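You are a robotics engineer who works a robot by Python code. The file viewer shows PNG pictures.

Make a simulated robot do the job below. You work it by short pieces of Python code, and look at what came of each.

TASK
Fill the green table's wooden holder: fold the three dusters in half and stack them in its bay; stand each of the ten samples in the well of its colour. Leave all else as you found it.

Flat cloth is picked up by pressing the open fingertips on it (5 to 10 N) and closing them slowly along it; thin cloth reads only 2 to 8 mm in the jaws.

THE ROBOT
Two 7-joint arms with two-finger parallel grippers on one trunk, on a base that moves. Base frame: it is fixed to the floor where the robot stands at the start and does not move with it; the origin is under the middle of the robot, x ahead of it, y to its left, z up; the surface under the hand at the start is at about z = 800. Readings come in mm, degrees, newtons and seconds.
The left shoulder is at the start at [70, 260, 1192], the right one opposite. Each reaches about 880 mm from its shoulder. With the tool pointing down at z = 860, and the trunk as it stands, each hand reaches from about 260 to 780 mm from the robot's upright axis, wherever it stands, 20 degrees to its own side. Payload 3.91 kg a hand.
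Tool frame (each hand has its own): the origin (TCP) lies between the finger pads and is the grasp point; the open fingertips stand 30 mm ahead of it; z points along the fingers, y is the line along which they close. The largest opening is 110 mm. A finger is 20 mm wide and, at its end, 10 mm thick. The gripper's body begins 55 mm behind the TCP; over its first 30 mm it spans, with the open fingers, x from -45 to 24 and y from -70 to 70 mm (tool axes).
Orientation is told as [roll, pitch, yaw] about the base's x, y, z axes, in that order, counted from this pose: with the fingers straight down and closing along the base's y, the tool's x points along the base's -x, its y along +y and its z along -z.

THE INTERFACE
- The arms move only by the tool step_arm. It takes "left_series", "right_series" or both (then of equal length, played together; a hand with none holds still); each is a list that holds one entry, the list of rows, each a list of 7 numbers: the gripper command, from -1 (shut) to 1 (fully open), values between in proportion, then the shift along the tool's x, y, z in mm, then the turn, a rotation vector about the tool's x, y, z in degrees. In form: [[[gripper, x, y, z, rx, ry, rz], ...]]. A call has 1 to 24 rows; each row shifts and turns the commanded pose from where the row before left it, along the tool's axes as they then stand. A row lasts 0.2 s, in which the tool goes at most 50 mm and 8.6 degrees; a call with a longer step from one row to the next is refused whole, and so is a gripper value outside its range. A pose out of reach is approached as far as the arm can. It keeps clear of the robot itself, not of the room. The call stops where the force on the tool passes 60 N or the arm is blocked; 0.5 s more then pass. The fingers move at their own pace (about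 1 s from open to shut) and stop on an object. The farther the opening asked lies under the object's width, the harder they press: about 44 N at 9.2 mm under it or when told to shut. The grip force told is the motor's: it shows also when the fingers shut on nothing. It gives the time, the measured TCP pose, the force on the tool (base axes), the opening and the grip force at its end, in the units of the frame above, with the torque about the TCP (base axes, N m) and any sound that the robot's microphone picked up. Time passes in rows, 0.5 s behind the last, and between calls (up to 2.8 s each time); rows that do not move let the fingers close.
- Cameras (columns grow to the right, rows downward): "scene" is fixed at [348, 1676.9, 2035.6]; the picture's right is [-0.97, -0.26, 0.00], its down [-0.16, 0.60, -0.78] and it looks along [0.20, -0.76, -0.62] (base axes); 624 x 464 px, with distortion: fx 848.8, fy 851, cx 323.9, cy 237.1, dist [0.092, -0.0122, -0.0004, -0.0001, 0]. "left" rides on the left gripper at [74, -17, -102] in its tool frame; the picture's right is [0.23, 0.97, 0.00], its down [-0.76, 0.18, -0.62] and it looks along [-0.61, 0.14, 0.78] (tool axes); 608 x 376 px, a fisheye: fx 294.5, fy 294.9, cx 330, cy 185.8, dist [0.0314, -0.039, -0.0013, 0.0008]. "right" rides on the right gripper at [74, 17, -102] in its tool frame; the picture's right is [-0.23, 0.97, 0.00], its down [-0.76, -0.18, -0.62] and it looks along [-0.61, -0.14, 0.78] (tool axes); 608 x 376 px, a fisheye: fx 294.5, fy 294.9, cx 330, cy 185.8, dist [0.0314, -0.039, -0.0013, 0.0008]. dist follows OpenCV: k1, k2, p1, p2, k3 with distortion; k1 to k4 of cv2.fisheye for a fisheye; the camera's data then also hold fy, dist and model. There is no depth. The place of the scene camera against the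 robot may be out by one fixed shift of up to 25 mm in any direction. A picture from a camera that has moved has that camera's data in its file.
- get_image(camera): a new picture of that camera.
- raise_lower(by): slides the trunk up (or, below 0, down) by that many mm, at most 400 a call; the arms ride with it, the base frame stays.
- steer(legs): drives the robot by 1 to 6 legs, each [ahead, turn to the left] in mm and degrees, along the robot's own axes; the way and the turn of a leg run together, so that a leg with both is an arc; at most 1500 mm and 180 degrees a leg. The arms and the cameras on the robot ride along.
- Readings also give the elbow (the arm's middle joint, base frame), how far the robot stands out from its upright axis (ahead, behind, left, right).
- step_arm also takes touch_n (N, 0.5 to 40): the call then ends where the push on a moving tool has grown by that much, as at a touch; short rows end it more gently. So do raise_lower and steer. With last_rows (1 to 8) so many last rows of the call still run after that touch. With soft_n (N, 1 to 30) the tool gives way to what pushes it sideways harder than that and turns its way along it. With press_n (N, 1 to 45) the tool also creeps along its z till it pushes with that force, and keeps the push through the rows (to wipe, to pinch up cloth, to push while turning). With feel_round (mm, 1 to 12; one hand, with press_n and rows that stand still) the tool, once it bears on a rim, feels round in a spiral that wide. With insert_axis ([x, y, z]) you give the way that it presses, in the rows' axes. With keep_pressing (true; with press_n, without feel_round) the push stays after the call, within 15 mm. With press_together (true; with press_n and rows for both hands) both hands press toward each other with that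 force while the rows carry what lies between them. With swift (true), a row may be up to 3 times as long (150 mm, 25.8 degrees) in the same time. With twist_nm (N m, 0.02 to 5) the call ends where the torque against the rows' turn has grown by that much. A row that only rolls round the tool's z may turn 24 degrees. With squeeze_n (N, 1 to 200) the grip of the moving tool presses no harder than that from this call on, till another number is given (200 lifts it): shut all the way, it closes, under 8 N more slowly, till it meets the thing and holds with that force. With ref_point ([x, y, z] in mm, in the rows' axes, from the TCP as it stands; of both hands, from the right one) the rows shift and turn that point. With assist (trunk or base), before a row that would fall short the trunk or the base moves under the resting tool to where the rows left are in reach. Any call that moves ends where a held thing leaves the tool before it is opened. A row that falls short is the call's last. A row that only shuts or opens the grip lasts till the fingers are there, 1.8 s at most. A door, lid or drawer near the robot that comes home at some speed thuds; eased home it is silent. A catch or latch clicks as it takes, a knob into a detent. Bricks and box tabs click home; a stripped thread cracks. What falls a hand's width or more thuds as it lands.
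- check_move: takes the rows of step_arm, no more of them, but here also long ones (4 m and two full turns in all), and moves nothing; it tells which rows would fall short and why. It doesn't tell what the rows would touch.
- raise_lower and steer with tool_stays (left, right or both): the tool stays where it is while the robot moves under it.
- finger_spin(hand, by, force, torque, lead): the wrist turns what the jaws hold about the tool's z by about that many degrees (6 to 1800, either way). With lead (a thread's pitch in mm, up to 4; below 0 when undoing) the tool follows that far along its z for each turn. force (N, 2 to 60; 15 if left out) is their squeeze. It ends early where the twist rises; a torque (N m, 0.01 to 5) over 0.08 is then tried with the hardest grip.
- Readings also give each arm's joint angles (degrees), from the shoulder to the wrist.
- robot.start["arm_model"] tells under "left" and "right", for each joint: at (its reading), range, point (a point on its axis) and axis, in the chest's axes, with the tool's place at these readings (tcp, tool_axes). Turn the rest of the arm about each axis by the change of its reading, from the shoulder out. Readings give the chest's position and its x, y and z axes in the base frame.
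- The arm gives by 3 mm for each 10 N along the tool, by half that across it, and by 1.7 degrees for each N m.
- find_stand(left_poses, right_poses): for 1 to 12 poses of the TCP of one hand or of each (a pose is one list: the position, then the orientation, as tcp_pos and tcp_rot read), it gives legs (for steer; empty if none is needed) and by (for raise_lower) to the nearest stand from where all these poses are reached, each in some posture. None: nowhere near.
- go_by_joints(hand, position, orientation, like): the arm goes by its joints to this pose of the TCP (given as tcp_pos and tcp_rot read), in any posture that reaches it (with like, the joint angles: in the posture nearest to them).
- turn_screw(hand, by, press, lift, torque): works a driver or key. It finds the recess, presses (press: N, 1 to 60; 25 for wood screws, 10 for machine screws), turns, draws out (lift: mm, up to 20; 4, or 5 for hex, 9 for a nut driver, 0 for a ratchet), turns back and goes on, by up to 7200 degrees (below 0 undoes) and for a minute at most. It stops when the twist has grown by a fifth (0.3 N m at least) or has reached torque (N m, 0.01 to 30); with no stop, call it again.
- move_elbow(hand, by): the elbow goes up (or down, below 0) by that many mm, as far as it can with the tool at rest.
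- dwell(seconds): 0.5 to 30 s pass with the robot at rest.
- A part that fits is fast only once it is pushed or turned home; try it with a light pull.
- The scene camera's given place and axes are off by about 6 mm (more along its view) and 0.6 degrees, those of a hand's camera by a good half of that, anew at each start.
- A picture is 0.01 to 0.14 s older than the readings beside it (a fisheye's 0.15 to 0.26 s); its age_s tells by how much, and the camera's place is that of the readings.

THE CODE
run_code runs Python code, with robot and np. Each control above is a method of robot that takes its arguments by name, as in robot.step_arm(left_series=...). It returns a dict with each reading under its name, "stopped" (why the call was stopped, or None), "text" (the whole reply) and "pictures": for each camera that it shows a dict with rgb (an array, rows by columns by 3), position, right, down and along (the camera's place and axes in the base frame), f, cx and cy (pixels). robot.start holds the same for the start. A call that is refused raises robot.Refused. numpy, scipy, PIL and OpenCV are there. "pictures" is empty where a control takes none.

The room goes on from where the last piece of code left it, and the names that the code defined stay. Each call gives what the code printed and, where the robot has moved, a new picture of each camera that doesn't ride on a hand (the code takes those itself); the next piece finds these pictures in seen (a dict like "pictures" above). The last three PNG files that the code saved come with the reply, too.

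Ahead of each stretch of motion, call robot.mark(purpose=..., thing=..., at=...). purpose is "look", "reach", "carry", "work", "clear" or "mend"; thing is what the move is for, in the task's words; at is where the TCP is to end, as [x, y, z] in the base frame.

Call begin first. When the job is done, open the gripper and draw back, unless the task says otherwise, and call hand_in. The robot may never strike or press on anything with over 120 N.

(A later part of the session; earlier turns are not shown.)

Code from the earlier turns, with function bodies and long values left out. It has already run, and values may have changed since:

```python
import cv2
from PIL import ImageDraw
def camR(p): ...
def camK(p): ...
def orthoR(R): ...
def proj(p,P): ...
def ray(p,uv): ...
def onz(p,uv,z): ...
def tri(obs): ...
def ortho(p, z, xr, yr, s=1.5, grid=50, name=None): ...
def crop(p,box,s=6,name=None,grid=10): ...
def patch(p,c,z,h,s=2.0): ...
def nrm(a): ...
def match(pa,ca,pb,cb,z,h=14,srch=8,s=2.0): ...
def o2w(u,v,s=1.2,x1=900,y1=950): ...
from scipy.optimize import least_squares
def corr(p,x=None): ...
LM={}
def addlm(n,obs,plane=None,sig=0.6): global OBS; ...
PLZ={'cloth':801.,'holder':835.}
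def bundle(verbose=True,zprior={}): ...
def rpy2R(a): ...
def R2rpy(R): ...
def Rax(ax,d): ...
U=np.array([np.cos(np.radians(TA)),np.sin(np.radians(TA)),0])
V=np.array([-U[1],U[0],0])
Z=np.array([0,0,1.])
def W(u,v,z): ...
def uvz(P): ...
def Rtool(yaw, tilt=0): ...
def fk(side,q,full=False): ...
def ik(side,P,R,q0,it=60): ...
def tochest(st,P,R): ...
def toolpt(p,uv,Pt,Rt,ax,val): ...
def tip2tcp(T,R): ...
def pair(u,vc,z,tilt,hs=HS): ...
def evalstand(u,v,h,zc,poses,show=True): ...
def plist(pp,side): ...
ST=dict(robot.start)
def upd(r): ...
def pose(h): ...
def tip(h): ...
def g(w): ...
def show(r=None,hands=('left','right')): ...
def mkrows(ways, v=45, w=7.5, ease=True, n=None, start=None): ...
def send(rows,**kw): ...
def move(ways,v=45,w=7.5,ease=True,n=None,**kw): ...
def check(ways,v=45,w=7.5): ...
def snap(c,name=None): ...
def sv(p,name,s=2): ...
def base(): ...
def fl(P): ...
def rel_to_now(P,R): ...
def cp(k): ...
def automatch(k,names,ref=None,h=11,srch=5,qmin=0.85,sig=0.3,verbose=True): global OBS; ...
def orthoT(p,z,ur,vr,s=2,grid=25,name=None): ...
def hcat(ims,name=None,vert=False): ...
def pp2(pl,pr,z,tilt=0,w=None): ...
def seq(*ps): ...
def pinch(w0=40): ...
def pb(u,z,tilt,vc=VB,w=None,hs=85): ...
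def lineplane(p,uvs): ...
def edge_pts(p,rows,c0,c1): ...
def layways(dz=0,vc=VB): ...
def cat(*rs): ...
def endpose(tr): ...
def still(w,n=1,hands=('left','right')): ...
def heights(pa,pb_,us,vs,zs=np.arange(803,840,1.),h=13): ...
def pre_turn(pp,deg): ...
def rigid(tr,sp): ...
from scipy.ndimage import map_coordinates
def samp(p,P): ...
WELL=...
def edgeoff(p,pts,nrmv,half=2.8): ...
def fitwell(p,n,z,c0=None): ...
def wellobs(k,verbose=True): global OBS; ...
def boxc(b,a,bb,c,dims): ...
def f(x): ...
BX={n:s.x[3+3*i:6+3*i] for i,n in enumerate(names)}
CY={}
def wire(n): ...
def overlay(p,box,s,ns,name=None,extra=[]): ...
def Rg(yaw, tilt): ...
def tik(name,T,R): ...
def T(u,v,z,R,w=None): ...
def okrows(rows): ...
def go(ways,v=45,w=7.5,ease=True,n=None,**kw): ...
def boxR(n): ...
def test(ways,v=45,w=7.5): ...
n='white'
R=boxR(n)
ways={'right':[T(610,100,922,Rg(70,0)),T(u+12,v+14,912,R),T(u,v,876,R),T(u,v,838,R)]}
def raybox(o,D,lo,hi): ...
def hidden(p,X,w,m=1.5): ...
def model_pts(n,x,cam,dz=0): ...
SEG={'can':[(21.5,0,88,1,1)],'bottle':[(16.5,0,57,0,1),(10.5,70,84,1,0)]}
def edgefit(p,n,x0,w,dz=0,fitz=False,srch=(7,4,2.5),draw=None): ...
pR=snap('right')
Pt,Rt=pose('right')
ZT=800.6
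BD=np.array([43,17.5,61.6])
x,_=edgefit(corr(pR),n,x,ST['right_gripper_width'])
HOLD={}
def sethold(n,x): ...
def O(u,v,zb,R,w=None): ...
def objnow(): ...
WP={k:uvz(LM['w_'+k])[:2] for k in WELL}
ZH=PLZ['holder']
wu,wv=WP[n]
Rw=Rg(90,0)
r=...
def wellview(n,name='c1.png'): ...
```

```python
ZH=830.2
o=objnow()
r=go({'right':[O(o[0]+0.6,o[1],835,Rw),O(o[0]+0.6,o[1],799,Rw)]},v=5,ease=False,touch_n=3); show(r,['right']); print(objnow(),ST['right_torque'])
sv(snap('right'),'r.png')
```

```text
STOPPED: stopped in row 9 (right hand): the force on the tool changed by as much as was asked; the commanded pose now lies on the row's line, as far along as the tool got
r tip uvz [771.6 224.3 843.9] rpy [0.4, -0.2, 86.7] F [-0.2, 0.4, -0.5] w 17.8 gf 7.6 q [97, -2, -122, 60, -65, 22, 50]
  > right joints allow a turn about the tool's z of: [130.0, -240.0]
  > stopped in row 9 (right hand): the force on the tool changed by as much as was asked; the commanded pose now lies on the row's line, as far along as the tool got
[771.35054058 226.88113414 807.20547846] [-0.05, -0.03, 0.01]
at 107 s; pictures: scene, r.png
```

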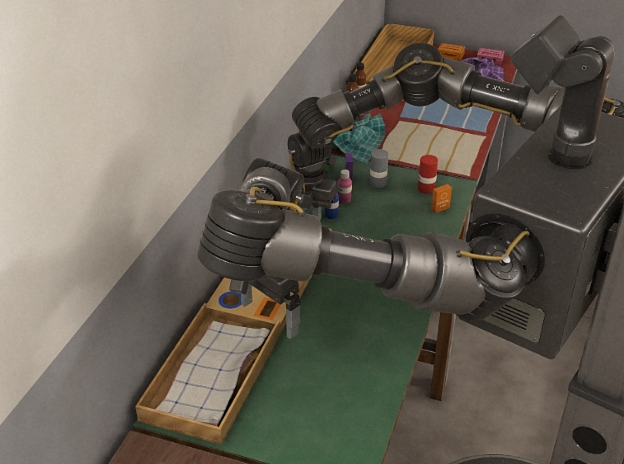

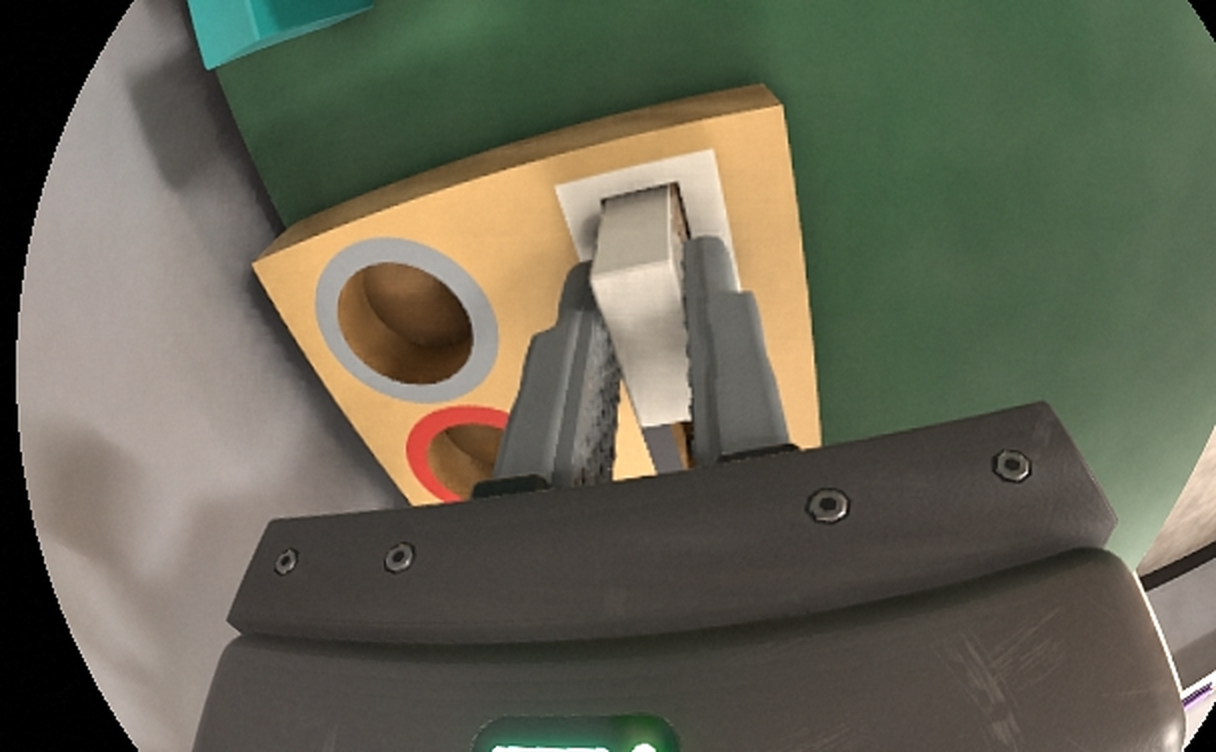

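```python
def C(u,v,z,R,d,w=None): return (W(u,v,z)+(d-30)*R[:,2],R,w)   # tips d mm past the point
def release(n,w):
    robot.mark(purpose='clear',thing=n+' sample',at=fl(pose('right')[0]+50*Z))
    return send(still(w,1,['right']))
def here(dz=0,back=0,w=None):
    Pt,Rt=pose('right'); return (Pt+dz*Z-back*Rt[:,2],Rt,w)
PROF={'can':[(21.5,0),(21.5,88)],'bottle':[(16.5,0),(16.5,57),(10.5,70),(10.5,84)]}
n='red'; u,v=CY[n][:2]; R=Rg(160,28)
ways={'right':[here(42,w=32),T(715,175,920,Rg(105,6),70),T(600,10,930,Rg(145,22)),C(u,v,868,R,-50),C(u,v,868,R,16)]}; vv=[25,40,48,40,22]
rows,tr=mkrows(ways,vv); okrows(rows)
r=release('white',32)
robot.mark(purpose='reach',thing='red sample',at=fl(C(u,v,868,R,16)[0]))
r=go(ways,v=vv); show(r,['right'])
pR=snap('right'); sv(pR,'r.png'); x,_=edgefit(corr(pR),n,(u,v),70,draw='c1.png'); edgefit(corr(pR),n,(u,v),70,fitz=True); print(u,v)
```

```text
r tip uvz [573.4 -86.3 852.7] rpy [-0.1, 28.0, 156.8] F [0.2, -0.3, 0.7] w 69.8 gf 0.0 q [100, 66, -121, 120, -51, -30, -40]
  > right joints allow a turn about the tool's z of: [210.0, -130.0]
fit red [567.  -81.8] dz 0 pts 36 med res 0.81
fit red [566.6 -82.9] dz 3.4 pts 38 med res 0.24
566.8402830248134 -83.85822981764183
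at 112 s; pictures: scene, r.png, c1.png
```

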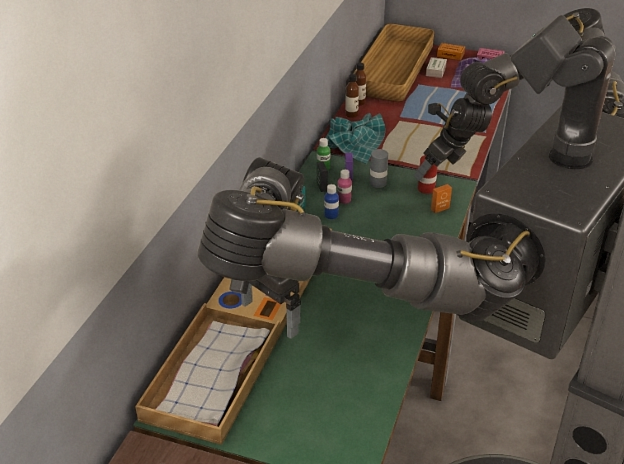

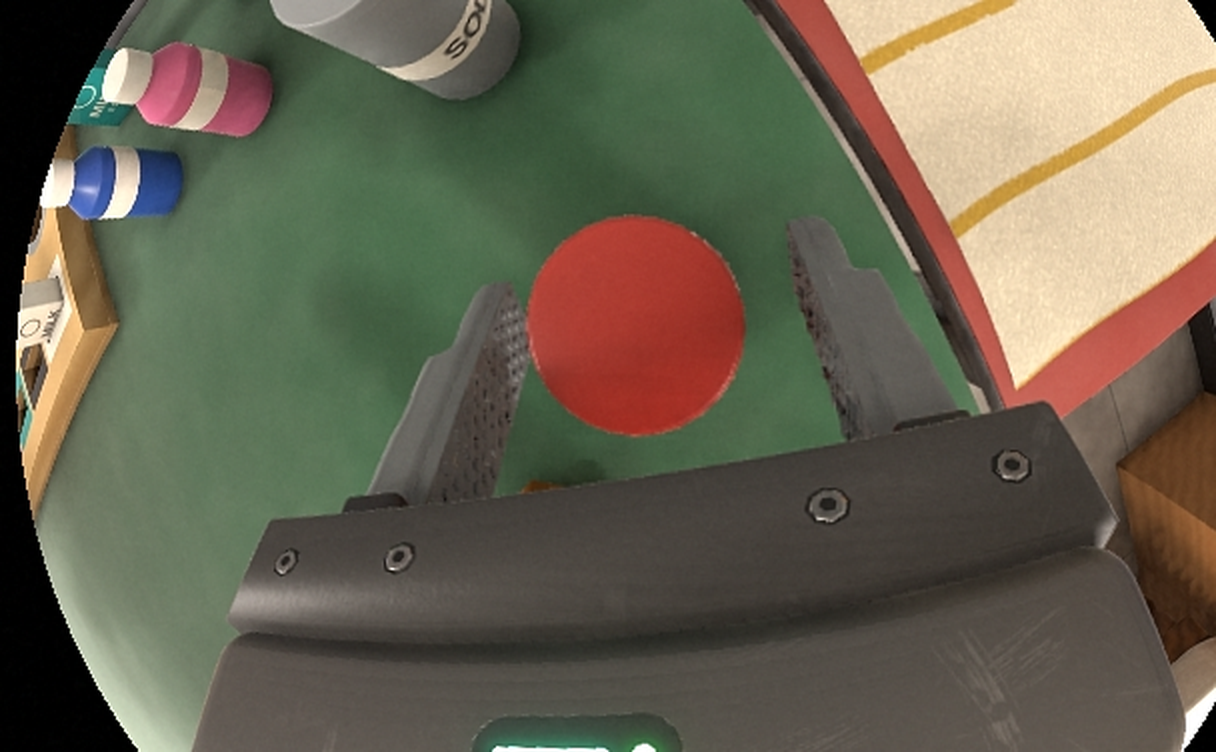

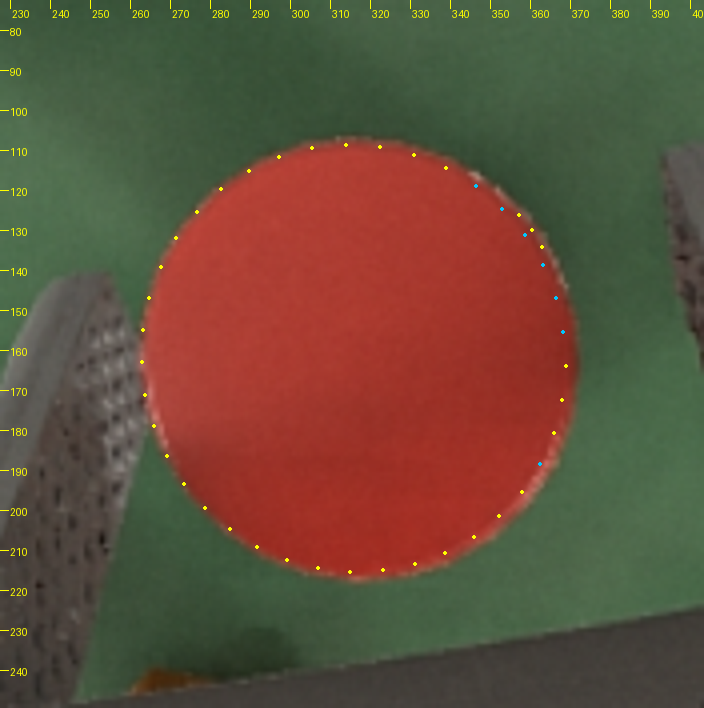

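```python
r=send({'right':[[-1,0,0,0,0,0,0]]},squeeze_n=12); show(r,['right'])
SEG['can']=[(22,0,88.5,1,1)]
pR=snap('right'); x,dz=edgefit(corr(pR),n,(566.6,-82.9),ST['right_gripper_width'],fitz=True,draw='c1.png')
x,dz=edgefit(corr(pR),n,x,ST['right_gripper_width']); sethold(n,x)
# inner size of the wells
def inner(p,n,z):
    f=fitwell(p,n,z,WP[n]); c=f[0]
    if len(WELL[n])==4:
        a=np.linspace(0,2*np.pi,72,endpoint=False); nv=np.cos(a)[:,None]*U+np.sin(a)[:,None]*V
        off,_,_,ok=edgeoff(p,W(*c,z)+nv*WELL[n][3],nv,2.2); print(n,f[1].round(2),'inner r',WELL[n][3]+np.median(off))
    else:
        s=np.linspace(-.7,.7,12)[:,None]
        o1=[np.median(edgeoff(p,W(*c,z)+k*10.5*U+s*23*V,np.tile(k*U,(12,1)),2.2)[0]) for k in(1,-1)]
        o2=[np.median(edgeoff(p,W(*c,z)+k*23.5*V+s*10*U,np.tile(k*V,(12,1)),2.2)[0]) for k in(1,-1)]
        print(n,f[1].round(2),'inner',21+sum(o1),47+sum(o2))
for k,ns in [('l6',['green','pink','red','purple','teal']),('r6',['grey','white']),('r4',['blue','orange'])]:
    for m_ in ns: inner(cp(k),m_,829.3)
```

```text
r tip uvz [573.8 -86.7 853.2] rpy [-0.2, 28.1, 156.9] F [0.1, 0.2, 1.3] w 43.3 gf 12.3 q [100, 66, -121, 120, -51, -29, -40]
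  > right joints allow a turn about the tool's z of: [210.0, -130.0]
fit red [566.5 -83.7] dz 0.0 pts 30 med res 0.08
fit red [566.5 -83.8] dz 0 pts 30 med res 0.04
base of red in tool [-31.7  -0.2  72.7]
green [26.51 26.51] inner r 18.251807277220998
pink [26.61 26.61] inner r 18.23430054445163
red [31.55 31.55] inner r 23.347629164463072
purple [21.05 30.08] inner 20.78255236304585 46.68575676095102
teal [20.97 30.06] inner 20.777806704434944 46.71525569368983
grey [31.71 31.71] inner r 23.372054933930585
white [21.1  30.25] inner 20.667502539261413 46.60284649841824
blue [26.65 26.65] inner r 18.378547463491117
orange [21.1  30.16] inner 20.71692568027353 46.84965740838414
at 114 s; pictures: scene, c1.png
```

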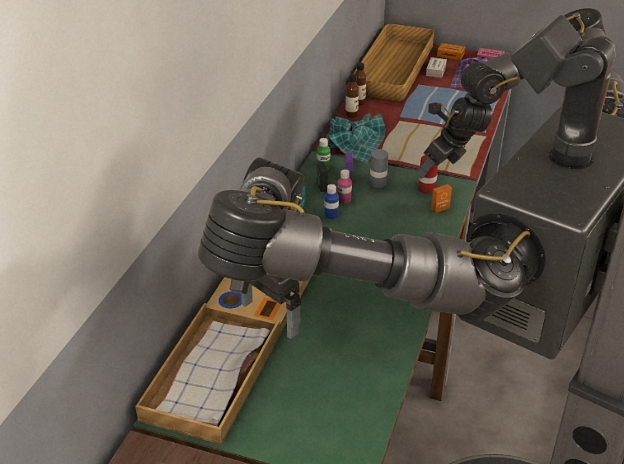

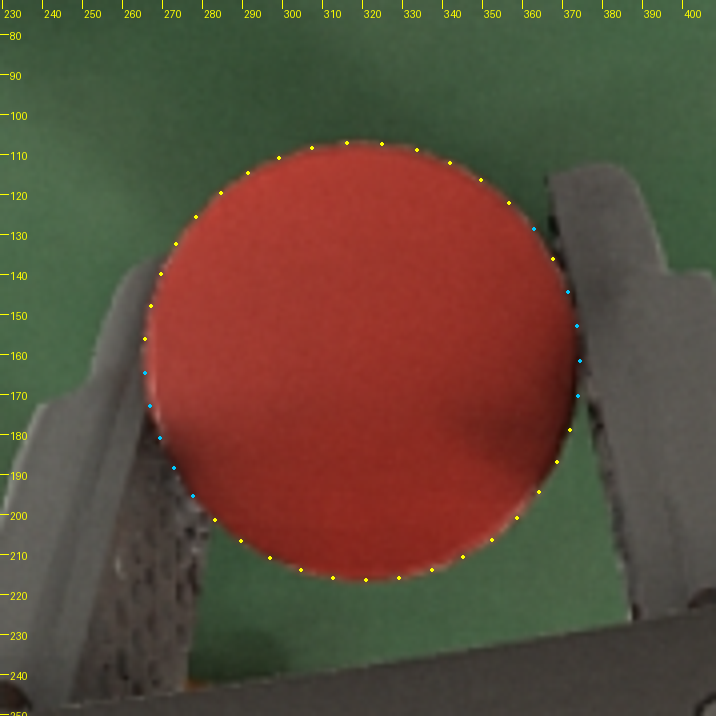

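```python
wu,wv=WP[n]; Rw=Rg(180,28)
robot.mark(purpose='carry',thing='red sample to its well',at=fl(O(wu,wv,807,Rw)[0]))
r=go({'right':[O(x[0]+2,x[1]+3,838,R),O(620,30,882,Rg(165,28)),O(765,240,892,Rg(176,28)),O(wu-8,wv-4,872,Rw),O(wu,wv,839,Rw)]},v=[25,42,48,38,18]); show(r,['right']); print(objnow(),WP[n])
p,out,y=wellview(n)
```

```text
r tip uvz [862.8 292.1 891. ] rpy [0.2, 28.1, 176.9] F [0.3, -0.1, -0.5] w 43.3 gf 12.5 q [97, -4, -114, 68, -55, -8, -32]
  > right joints allow a turn about the tool's z of: [360.0, -160.0]
[854.88584523 292.12993825 838.39899754] [854.38052555 292.62524354]
 well blue [-1.1  0.8] [26.5 26.5] 72
 well green [-1.3  1.2] [26.4 26.4] 72
 well grey [-1.2  2.4] [31.5 31.5] 41
fit red [855.  292.9] dz 37.8 pts 28 med res 0.24
 seen minus reckoned [0.2 0.8]
at 118 s; pictures: scene, c1.png
```

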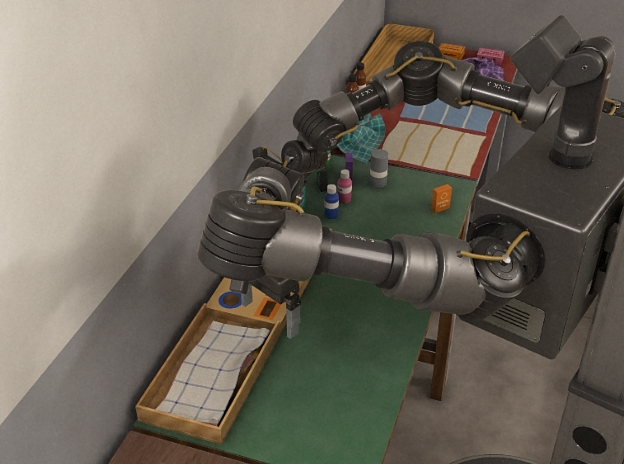

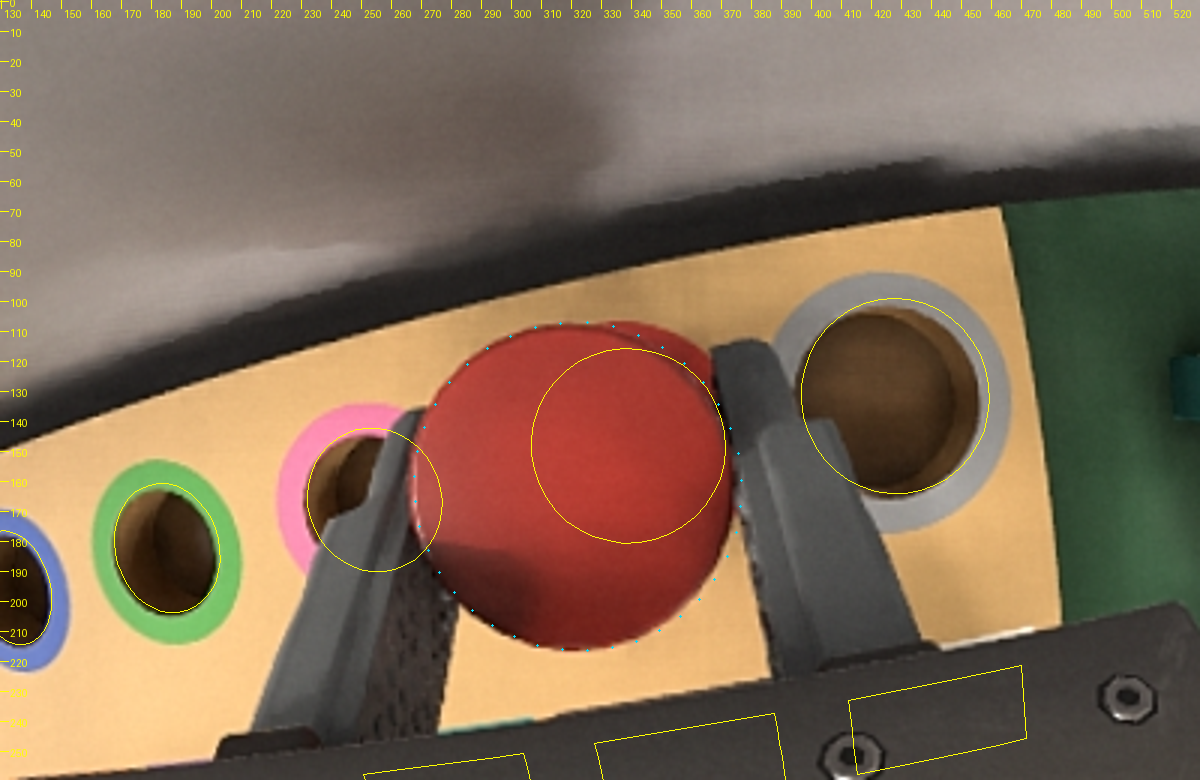

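```python
def insert(du,dv,R,zend=803,touch=3):
    o=objnow()
    r=go({'right':[O(o[0]+du,o[1]+dv,o[2]-3.5,R),O(o[0]+du,o[1]+dv,o[2]-8,R),O(o[0]+du,o[1]+dv,zend,R)]},v=[3,4.5,5],ease=False,touch_n=touch); show(r,['right']); print('base at',objnow().round(1),ST['right_torque'])
    return r
r=insert(-1.8,1.7,Rw)
sv(snap('right'),'r.png')
```

```text
STOPPED: stopped in row 8 (right hand): the force on the tool changed by as much as was asked; the commanded pose now lies on the row's line, as far along as the tool got
r tip uvz [861.8 293.9 861.4] rpy [0.2, 28.1, 176.9] F [0.3, -0.1, -0.6] w 43.3 gf 12.4 q [94, -4, -115, 66, -53, -10, -33]
  > right joints allow a turn about the tool's z of: [350.0, -160.0]
  > stopped in row 8 (right hand): the force on the tool changed by as much as was asked; the commanded pose now lies on the row's line, as far along as the tool got
base at [853.9 293.9 808.8] [0.02, 0.07, 0.01]
at 121 s; pictures: scene, r.png
```

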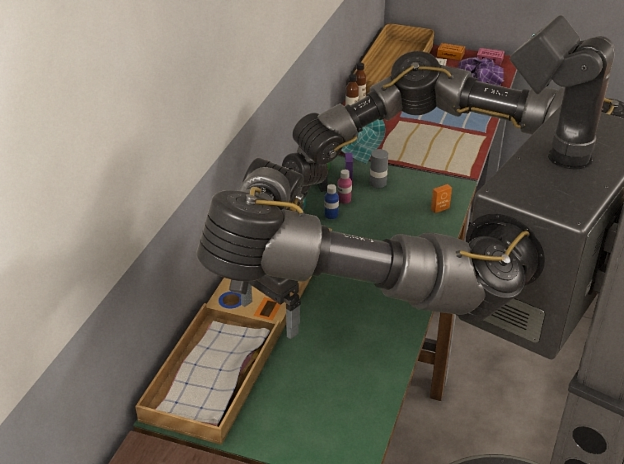

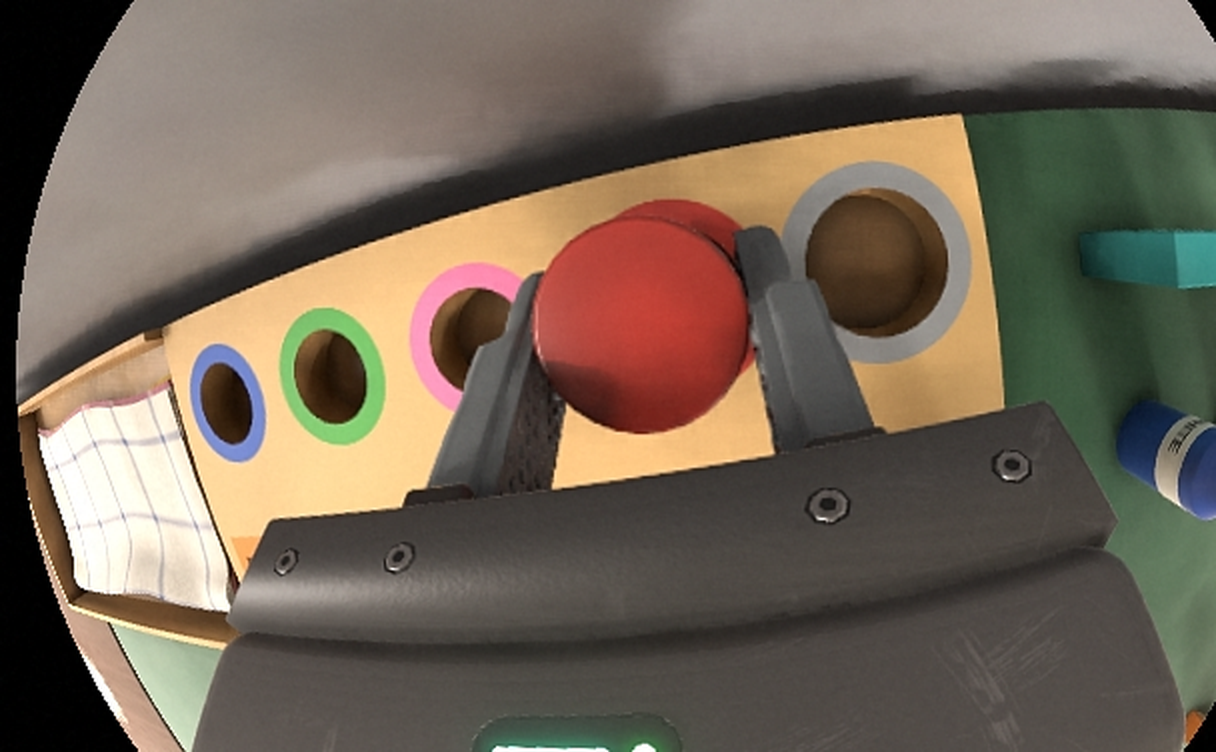

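```python
def grab(n,x0,sq,wopen):
    pR=snap('right'); x,_=edgefit(corr(pR),n,x0,wopen)
    Pt,Rt=pose('right'); off=Rt.T@(W(x[0],x[1],ZT)-Pt); print('before closing, base in tool',off.round(1))
    if abs(off[1])>4: raise RuntimeError('off centre')
    r=send({'right':[[-1,0,0,0,0,0,0]]},squeeze_n=sq); show(r,['right'])
    x=x.copy(); x[:2]-=uvz(Rt[:,1])[:2]*off[1]
    pR=snap('right'); x,_=edgefit(corr(pR),n,x,ST['right_gripper_width'],draw='g.png',srch=(4,2.5)); sethold(n,x)
    return x
n='grey'; u,v=CY[n][:2]; R=Rg(170,28)
ways={'right':[here(back=58,w=54),T(735,120,932,Rg(176,28),70),C(u,v,868,R,-52),C(u,v,868,R,16)]}; vv=[25,48,45,22]
rows,tr=mkrows(ways,vv); okrows(rows)
r=release('red',54)
robot.mark(purpose='reach',thing='grey sample',at=fl(C(u,v,868,R,16)[0]))
r=go(ways,v=vv); show(r,['right'])
assert not r['stopped']
x=grab(n,(u,v),12,70)
sv(snap('right'),'r.png')
```

```text
r tip uvz [696.4 -71.1 852.5] rpy [-0.3, 27.6, 166.8] F [0.0, -0.3, 0.6] w 70.3 gf 0.0 q [97, 50, -118, 98, -45, -16, -52]
  > right joints allow a turn about the tool's z of: [230.0, -130.0]
fit grey [689.7 -67.4] dz 0 pts 38 med res 0.23
before closing, base in tool [-30.5  -2.2  72.6]
r tip uvz [696.2 -70.2 852.6] rpy [-0.3, 27.5, 166.8] F [0.4, -0.2, 0.5] w 43.6 gf 13.3 q [97, 50, -118, 98, -46, -16, -52]
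  > right joints allow a turn about the tool's z of: [230.0, -130.0]
fit grey [689.8 -68.5] dz 0 pts 31 med res 0.22
base of grey in tool [-29.9  -0.3  73.1]
at 129 s; pictures: scene, g.png, r.png
```

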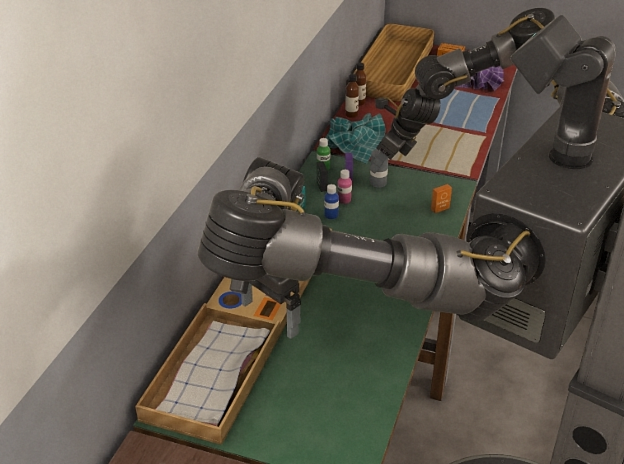

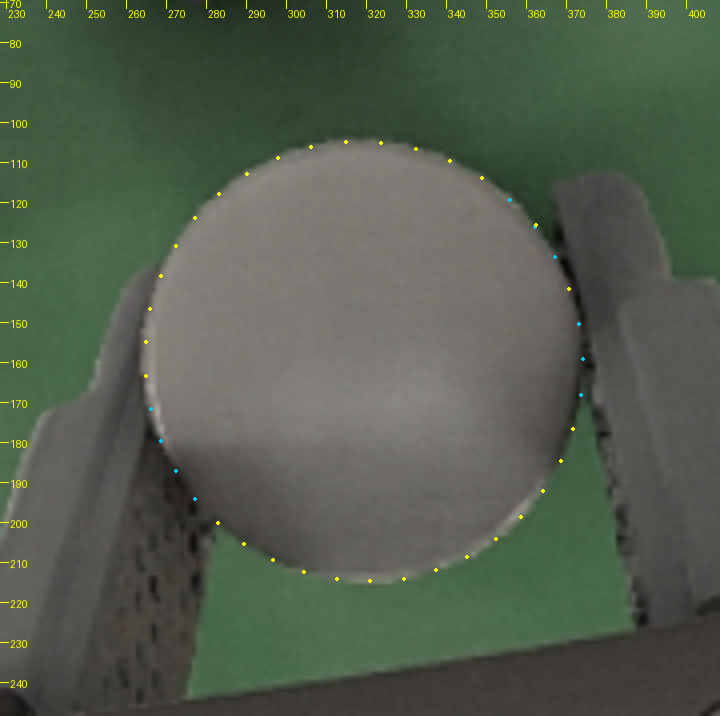

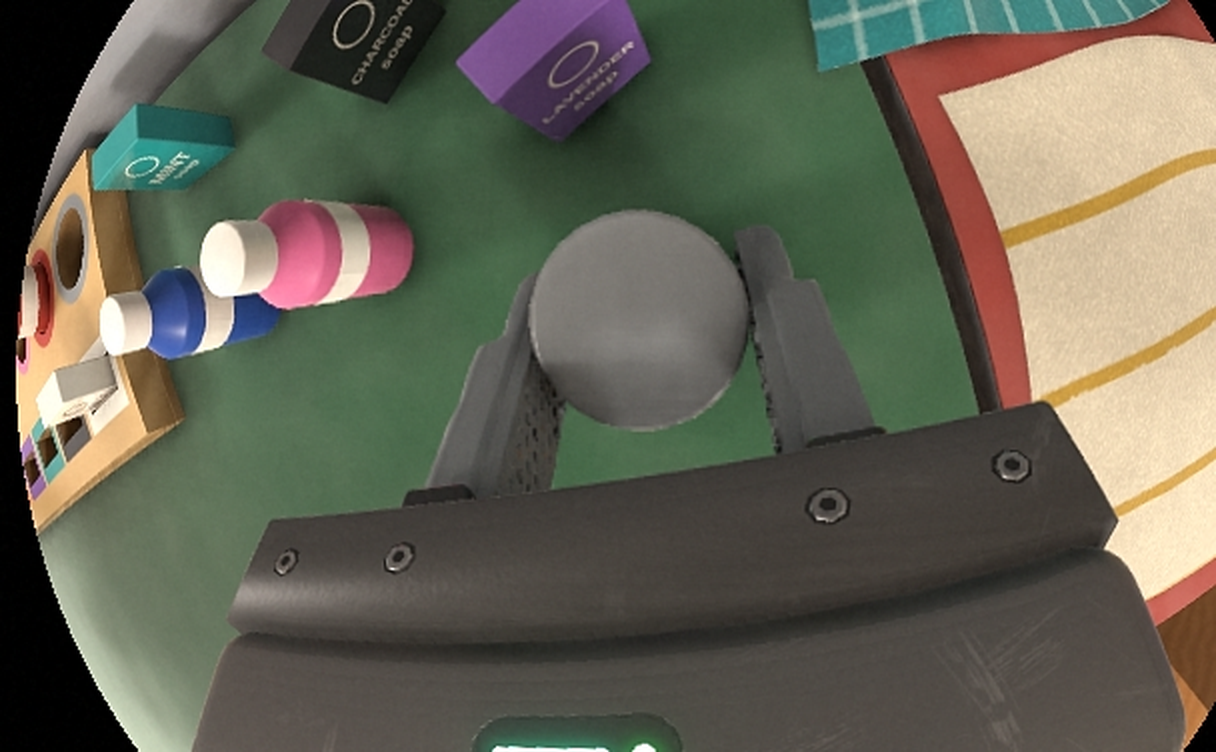

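```python
def upright(yaw):  # the hold's own lean, turned about the vertical to this yaw
    Rt=HOLD['R']; y=uvz(Rt[:,1]); cur=np.degrees(np.arctan2(-y[0],y[1])); return Rax(Z,(yaw-cur+180)%360-180)@Rt
def wellview2(n):
    global ZH
    p=snap('right'); q=corr(p); o=objnow()
    ZH=829.4; fs={k:fitwell(q,k,ZH,WP[k]) for k in WELL}; fs={k:f for k,f in fs.items() if f and f[3]<0.3}
    cam=uvz(q['position'])
    if fs:
        # the rims' known size gives the height of the holder as seen from here
        nom={k:(WELL[k][2]-0.03 if len(WELL[k])==4 else 30.25) for k in fs}
        sc=np.average([nom[k]/f[1][1] for k,f in fs.items()],weights=[f[2]*(1 if len(WELL[k])==4 else .3) for k,f in fs.items()])
        offs={k:(cam[:2]+(f[0]-cam[:2])*sc-WP[k]) for k,f in fs.items()}
        for k in fs: print(' well',k,'raw',(fs[k][0]-WP[k]).round(1),'scaled',offs[k].round(1),fs[k][1].round(2),fs[k][2])
        print(' holder z seen',round(cam[2]-(cam[2]-ZH)*sc,1))
    p,out,y=wellview(n)
    return p,y
wu,wv=WP[n]+[-1.3,1.5]; Rw=upright(180); print(R2rpy(Rw))
robot.mark(purpose='carry',thing='grey sample to its well',at=fl(O(wu,wv,807,Rw)[0]))
r=go({'right':[O(x[0],x[1],850,HOLD['R']),O(705,-40,903,upright(172)),O(810,150,908,upright(178)),O(wu-3,wv-8,882,Rw),O(wu,wv,839,Rw)]},v=[25,38,48,38,20]); show(r,['right']); print(objnow(),WP[n])
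p,y=wellview2(n)
```

```text
[ -0.3         27.5        176.76147442]
r tip uvz [859.  228.4 891.1] rpy [-0.3, 27.6, 177.0] F [0.3, 0.0, -0.5] w 43.6 gf 12.8 q [97, 5, -113, 72, -53, -8, -38]
  > right joints allow a turn about the tool's z of: [240.0, -150.0]
[852.44818115 228.95109641 839.11271803] [854.18439221 226.40165527]
 well blue raw [-0.6 -1. ] scaled [-0.7  3.2] [26.31 26.31] 72
 well green raw [-0.7 -0.1] scaled [-0.8  3.1] [26.15 26.15] 72
 well pink raw [-0.7  0.6] scaled [-0.9  2.8] [26.32 26.32] 40
 well orange raw [ 0.5 -1.2] scaled [-0.9  3. ] [20.86 30.31] 39
 holder z seen 826.2
 well blue [-0.6 -1. ] [26.3 26.3] 72
 well green [-0.7 -0.1] [26.2 26.2] 72
 well pink [-0.7  0.6] [26.3 26.3] 40
 well orange [ 0.5 -1.2] [20.8 30.3] 39
fit grey [852.4 229.1] dz 38.5 pts 32 med res 0.25
 seen minus reckoned [-0.   0.1]
at 133 s; pictures: scene, c1.png
```

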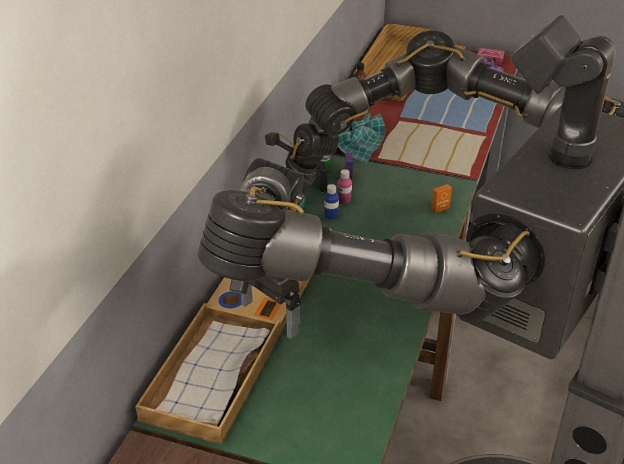

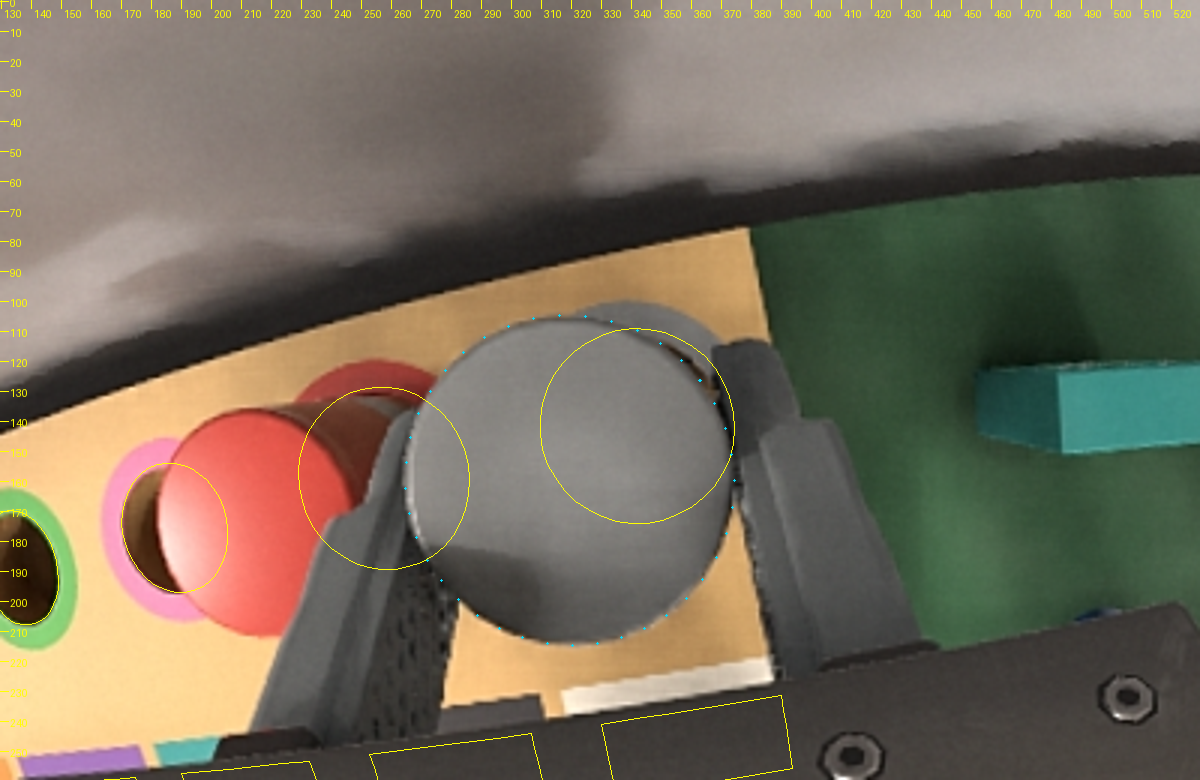

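```python
def holder_edges(q,z):
    s=np.linspace(835,885,12)[:,None]; a=edgeoff(q,s*U+188.5*V+z*Z,np.tile(V,(12,1)),5)[0]
    s=np.linspace(195,240,12)[:,None]; b_=edgeoff(q,892.5*U+s*V+z*Z,np.tile(U,(12,1)),5)[0]
    return round(892.5+np.median(b_),1),round(188.5+np.median(a),1)
for k in ['r6','r11','l8']:
    q=cp(k); f=fitwell(q,'grey',829.3,WP['grey']); print(k,np.array(holder_edges(q,829.3))-f[0])
print(holder_edges(corr(p),829.3),holder_edges(corr(p),827.5))
```

```text
r6 [ 42.14217585 -38.23141722]
r11 [ 40.59253276 -38.1640539 ]
l8 [ 42.0075152  -38.59760684]
(np.float64(896.2), np.float64(189.7)) (np.float64(896.5), np.float64(189.5))
at 133 s; pictures: none, as the robot has not moved
```

```python
r=insert(1.3,-0.8,Rw)
sv(snap('right'),'r.png')
```

```text
STOPPED: stopped in row 8 (right hand): the force on the tool changed by as much as was asked; the commanded pose now lies on the row's line, as far along as the tool got
r tip uvz [860.4 227.2 860.3] rpy [-0.2, 27.6, 176.5] F [0.4, 0.0, -0.8] w 43.6 gf 12.8 q [94, 4, -114, 70, -51, -10, -39]
  > right joints allow a turn about the tool's z of: [360.0, -150.0]
  > stopped in row 8 (right hand): the force on the tool changed by as much as was asked; the commanded pose now lies on the row's line, as far along as the tool got
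base at [853.8 227.7 808.3] [0.02, 0.07, 0.01]
at 135 s; pictures: scene, r.png
```

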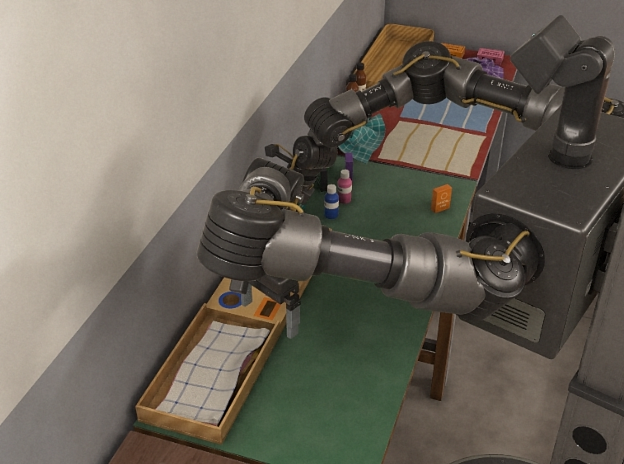

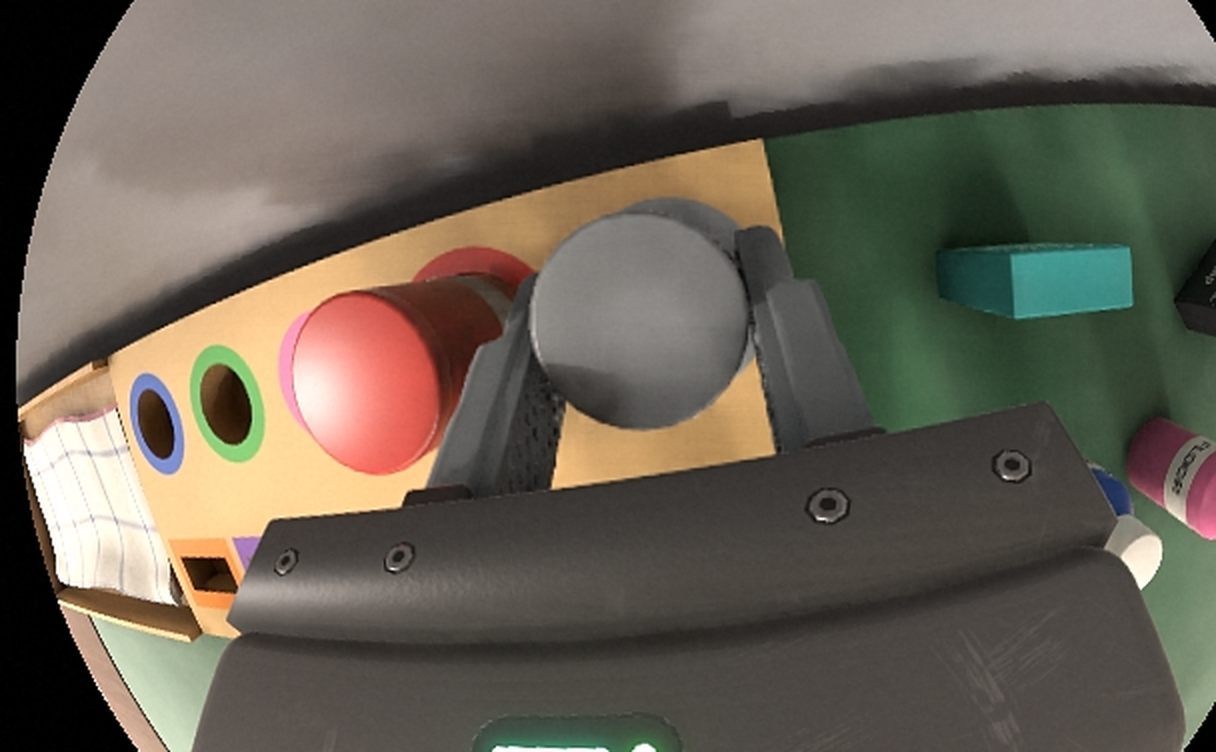

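```python
n='orange'; u,v,_=BX[n]; R=boxR(n)
ways={'right':[here(back=58,w=51),T(720,150,930,Rg(135,18),40),T(570,25,915,Rg(70,4)),T(u,v,880,R),T(u,v,838,R)]}; vv=[25,48,45,30,20]
rows,tr=mkrows(ways,vv,8.3); print(len(rows['right'])); okrows(rows)
r=release('grey',51)
robot.mark(purpose='reach',thing='orange sample',at=fl(T(u,v,838,R)[0]))
r=go(ways,v=vv,w=8.3); show(r,['right'])
assert not r['stopped']
x=grab(n,BX[n],10,40)
sv(snap('right'),'r.png')
```

```text
28
r tip uvz [516.4 -12.9 838. ] rpy [-0.2, -0.1, 45.8] F [0.1, 0.2, -0.1] w 41.6 gf 0.1 q [104, 52, -125, 118, -65, -3, 88]
  > right joints allow a turn about the tool's z of: [80.0, -260.0]
fit orange [513.6 -12.8 -42.7] dz 0 pts 72 med res 0.48
before closing, base in tool [ 1.8  2.3 67.4]
r tip uvz [516.5 -12.5 838. ] rpy [-0.1, 0.0, 45.8] F [0.3, 0.4, 0.0] w 17.5 gf 9.7 q [104, 52, -125, 118, -65, -3, 88]
  > right joints allow a turn about the tool's z of: [80.0, -260.0]
fit orange [516.1 -12.8 -41.5] dz 0 pts 41 med res 0.19
base of orange in tool [ 0.4  0.1 67.4]
at 145 s; pictures: scene, g.png, r.png
```

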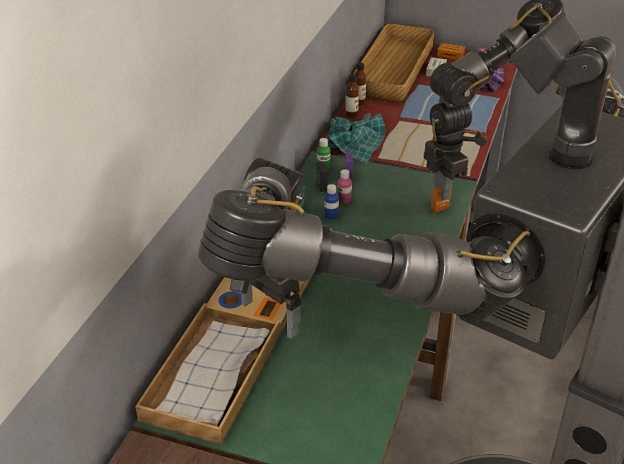

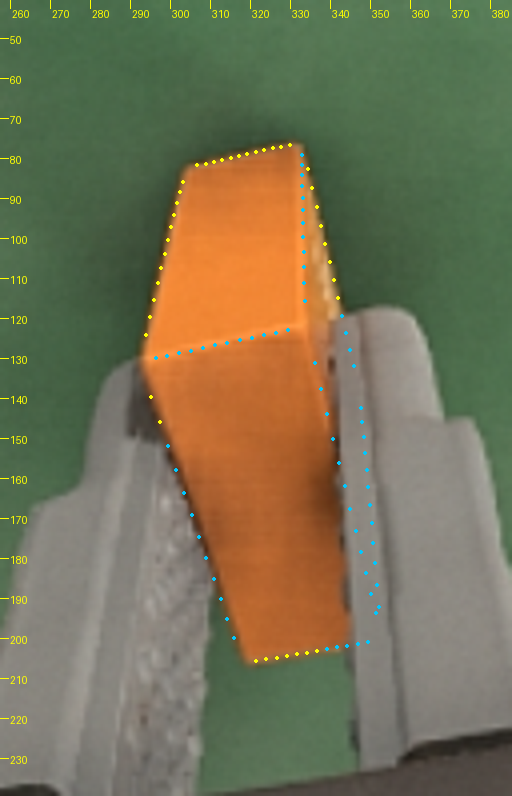

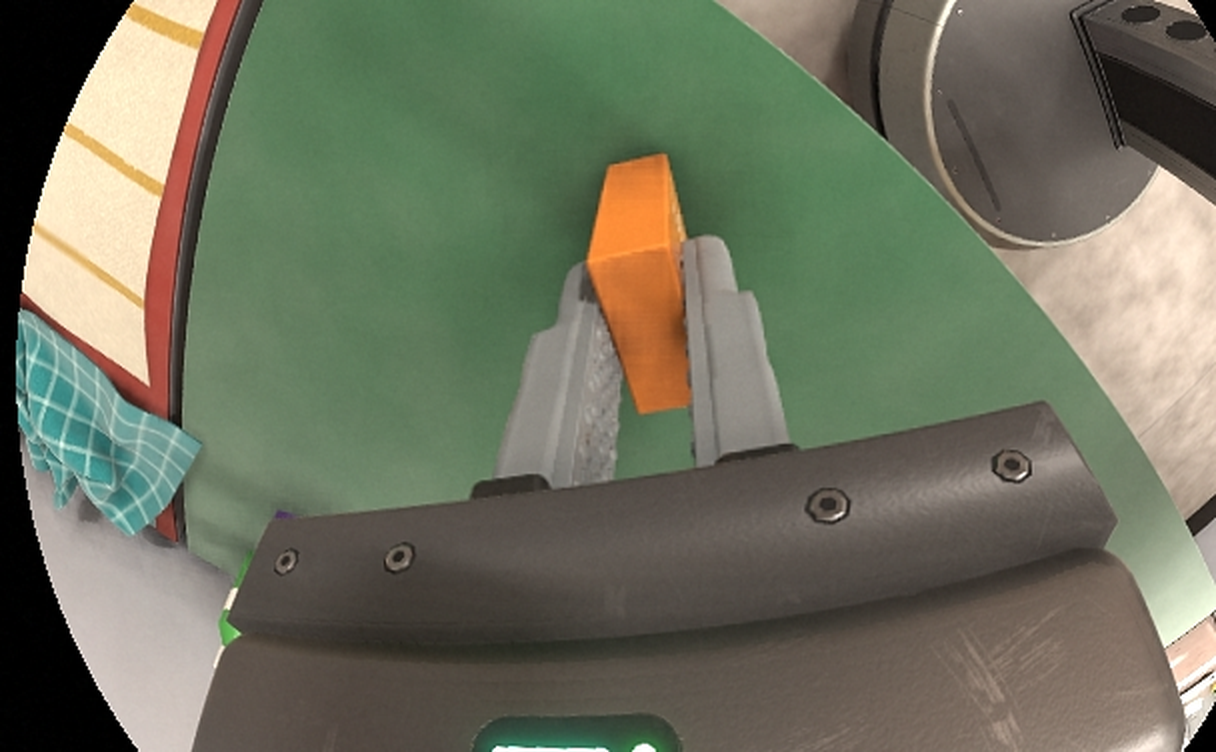

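```python
HOLD['off'][1]=0
wu,wv=WP[n]+[0.5,0.3]; Rw=upright(90)
robot.mark(purpose='carry',thing='orange sample to its well',at=fl(O(wu,wv,807,Rw)[0]))
tg=pre_turn({'right':O(690,440,868,Rw)},17)['right']
r=go({'right':[O(x[0]+4,x[1]+6,835,HOLD['R']),O(585,130,865,upright(60)),tg]},v=[25,45,45]); show(r,['right'])
assert not r['stopped']
r=upd(robot.steer(legs=[[0,17]])); show(r); print(base())
p=snap('right'); q=corr(p)
for k in WELL:
    f=fitwell(q,k,829.3,WP[k])
    if f and f[3]<0.3: print(' well',k,(f[0]-WP[k]).round(1),f[1].round(1),f[2])
r=go({'right':[O(wu-14,wv-9,862,Rw),O(wu,wv,839,Rw)]},v=[35,16]); show(r,['right']); print(objnow(),WP[n])
p,y=wellview2(n)
```

```text
r tip uvz [664.5 297.4 905.7] rpy [0.0, 0.2, 69.5] F [0.0, 0.3, -0.7] w 17.5 gf 9.0 q [105, 2, -112, 96, -67, 13, 95]
  > right joints allow a turn about the tool's z of: [80.0, -280.0]
l tip uvz [629.5 781.  954.6] rpy [0.2, -0.1, -101.2] F [0.0, -0.4, 0.0] w 110.0 gf 0.0 q [121, 46, -123, 125, -69, 11, 67]
r tip uvz [690.8 439.9 905.4] rpy [-0.1, 0.2, 86.7] F [0.0, 0.2, -0.7] w 17.5 gf 9.3 q [105, 2, -112, 96, -67, 13, 95]
[226.1 452.2  -2.2]
 well blue [0.2 1.1] [26.7 26.7] 72
 well green [-0.1  1.1] [26.6 26.6] 72
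 well pink [-0.2  0.9] [26.7 26.7] 72
 well orange [0.  1.2] [21.2 30.3] 45
 well purple [-0.2  1.1] [21.1 30.2] 64
r tip uvz [771.5 492.1 876.5] rpy [0.0, 0.2, 86.7] F [0.0, 0.0, -0.7] w 17.5 gf 8.9 q [100, -12, -120, 62, -66, 23, 78]
  > right joints allow a turn about the tool's z of: [100.0, -270.0]
[771.50672416 491.56880962 839.10204925] [770.95741594 491.53791699]
 well blue raw [-0.1 -0.1] scaled [0.2 0.1] [26.67 26.67] 72
 well green raw [-0.4  0.1] scaled [-0.2  0.2] [26.53 26.53] 72
 holder z seen 828.9
 well blue [-0.1 -0.1] [26.7 26.7] 72
 well green [-0.4  0.1] [26.5 26.5] 72
fit orange [ 7.711e+02  4.922e+02 -3.000e-01] dz 38.5 pts 41 med res 0.22
 seen minus reckoned [-0.4  0.6]
at 151 s; pictures: scene, c1.png
```

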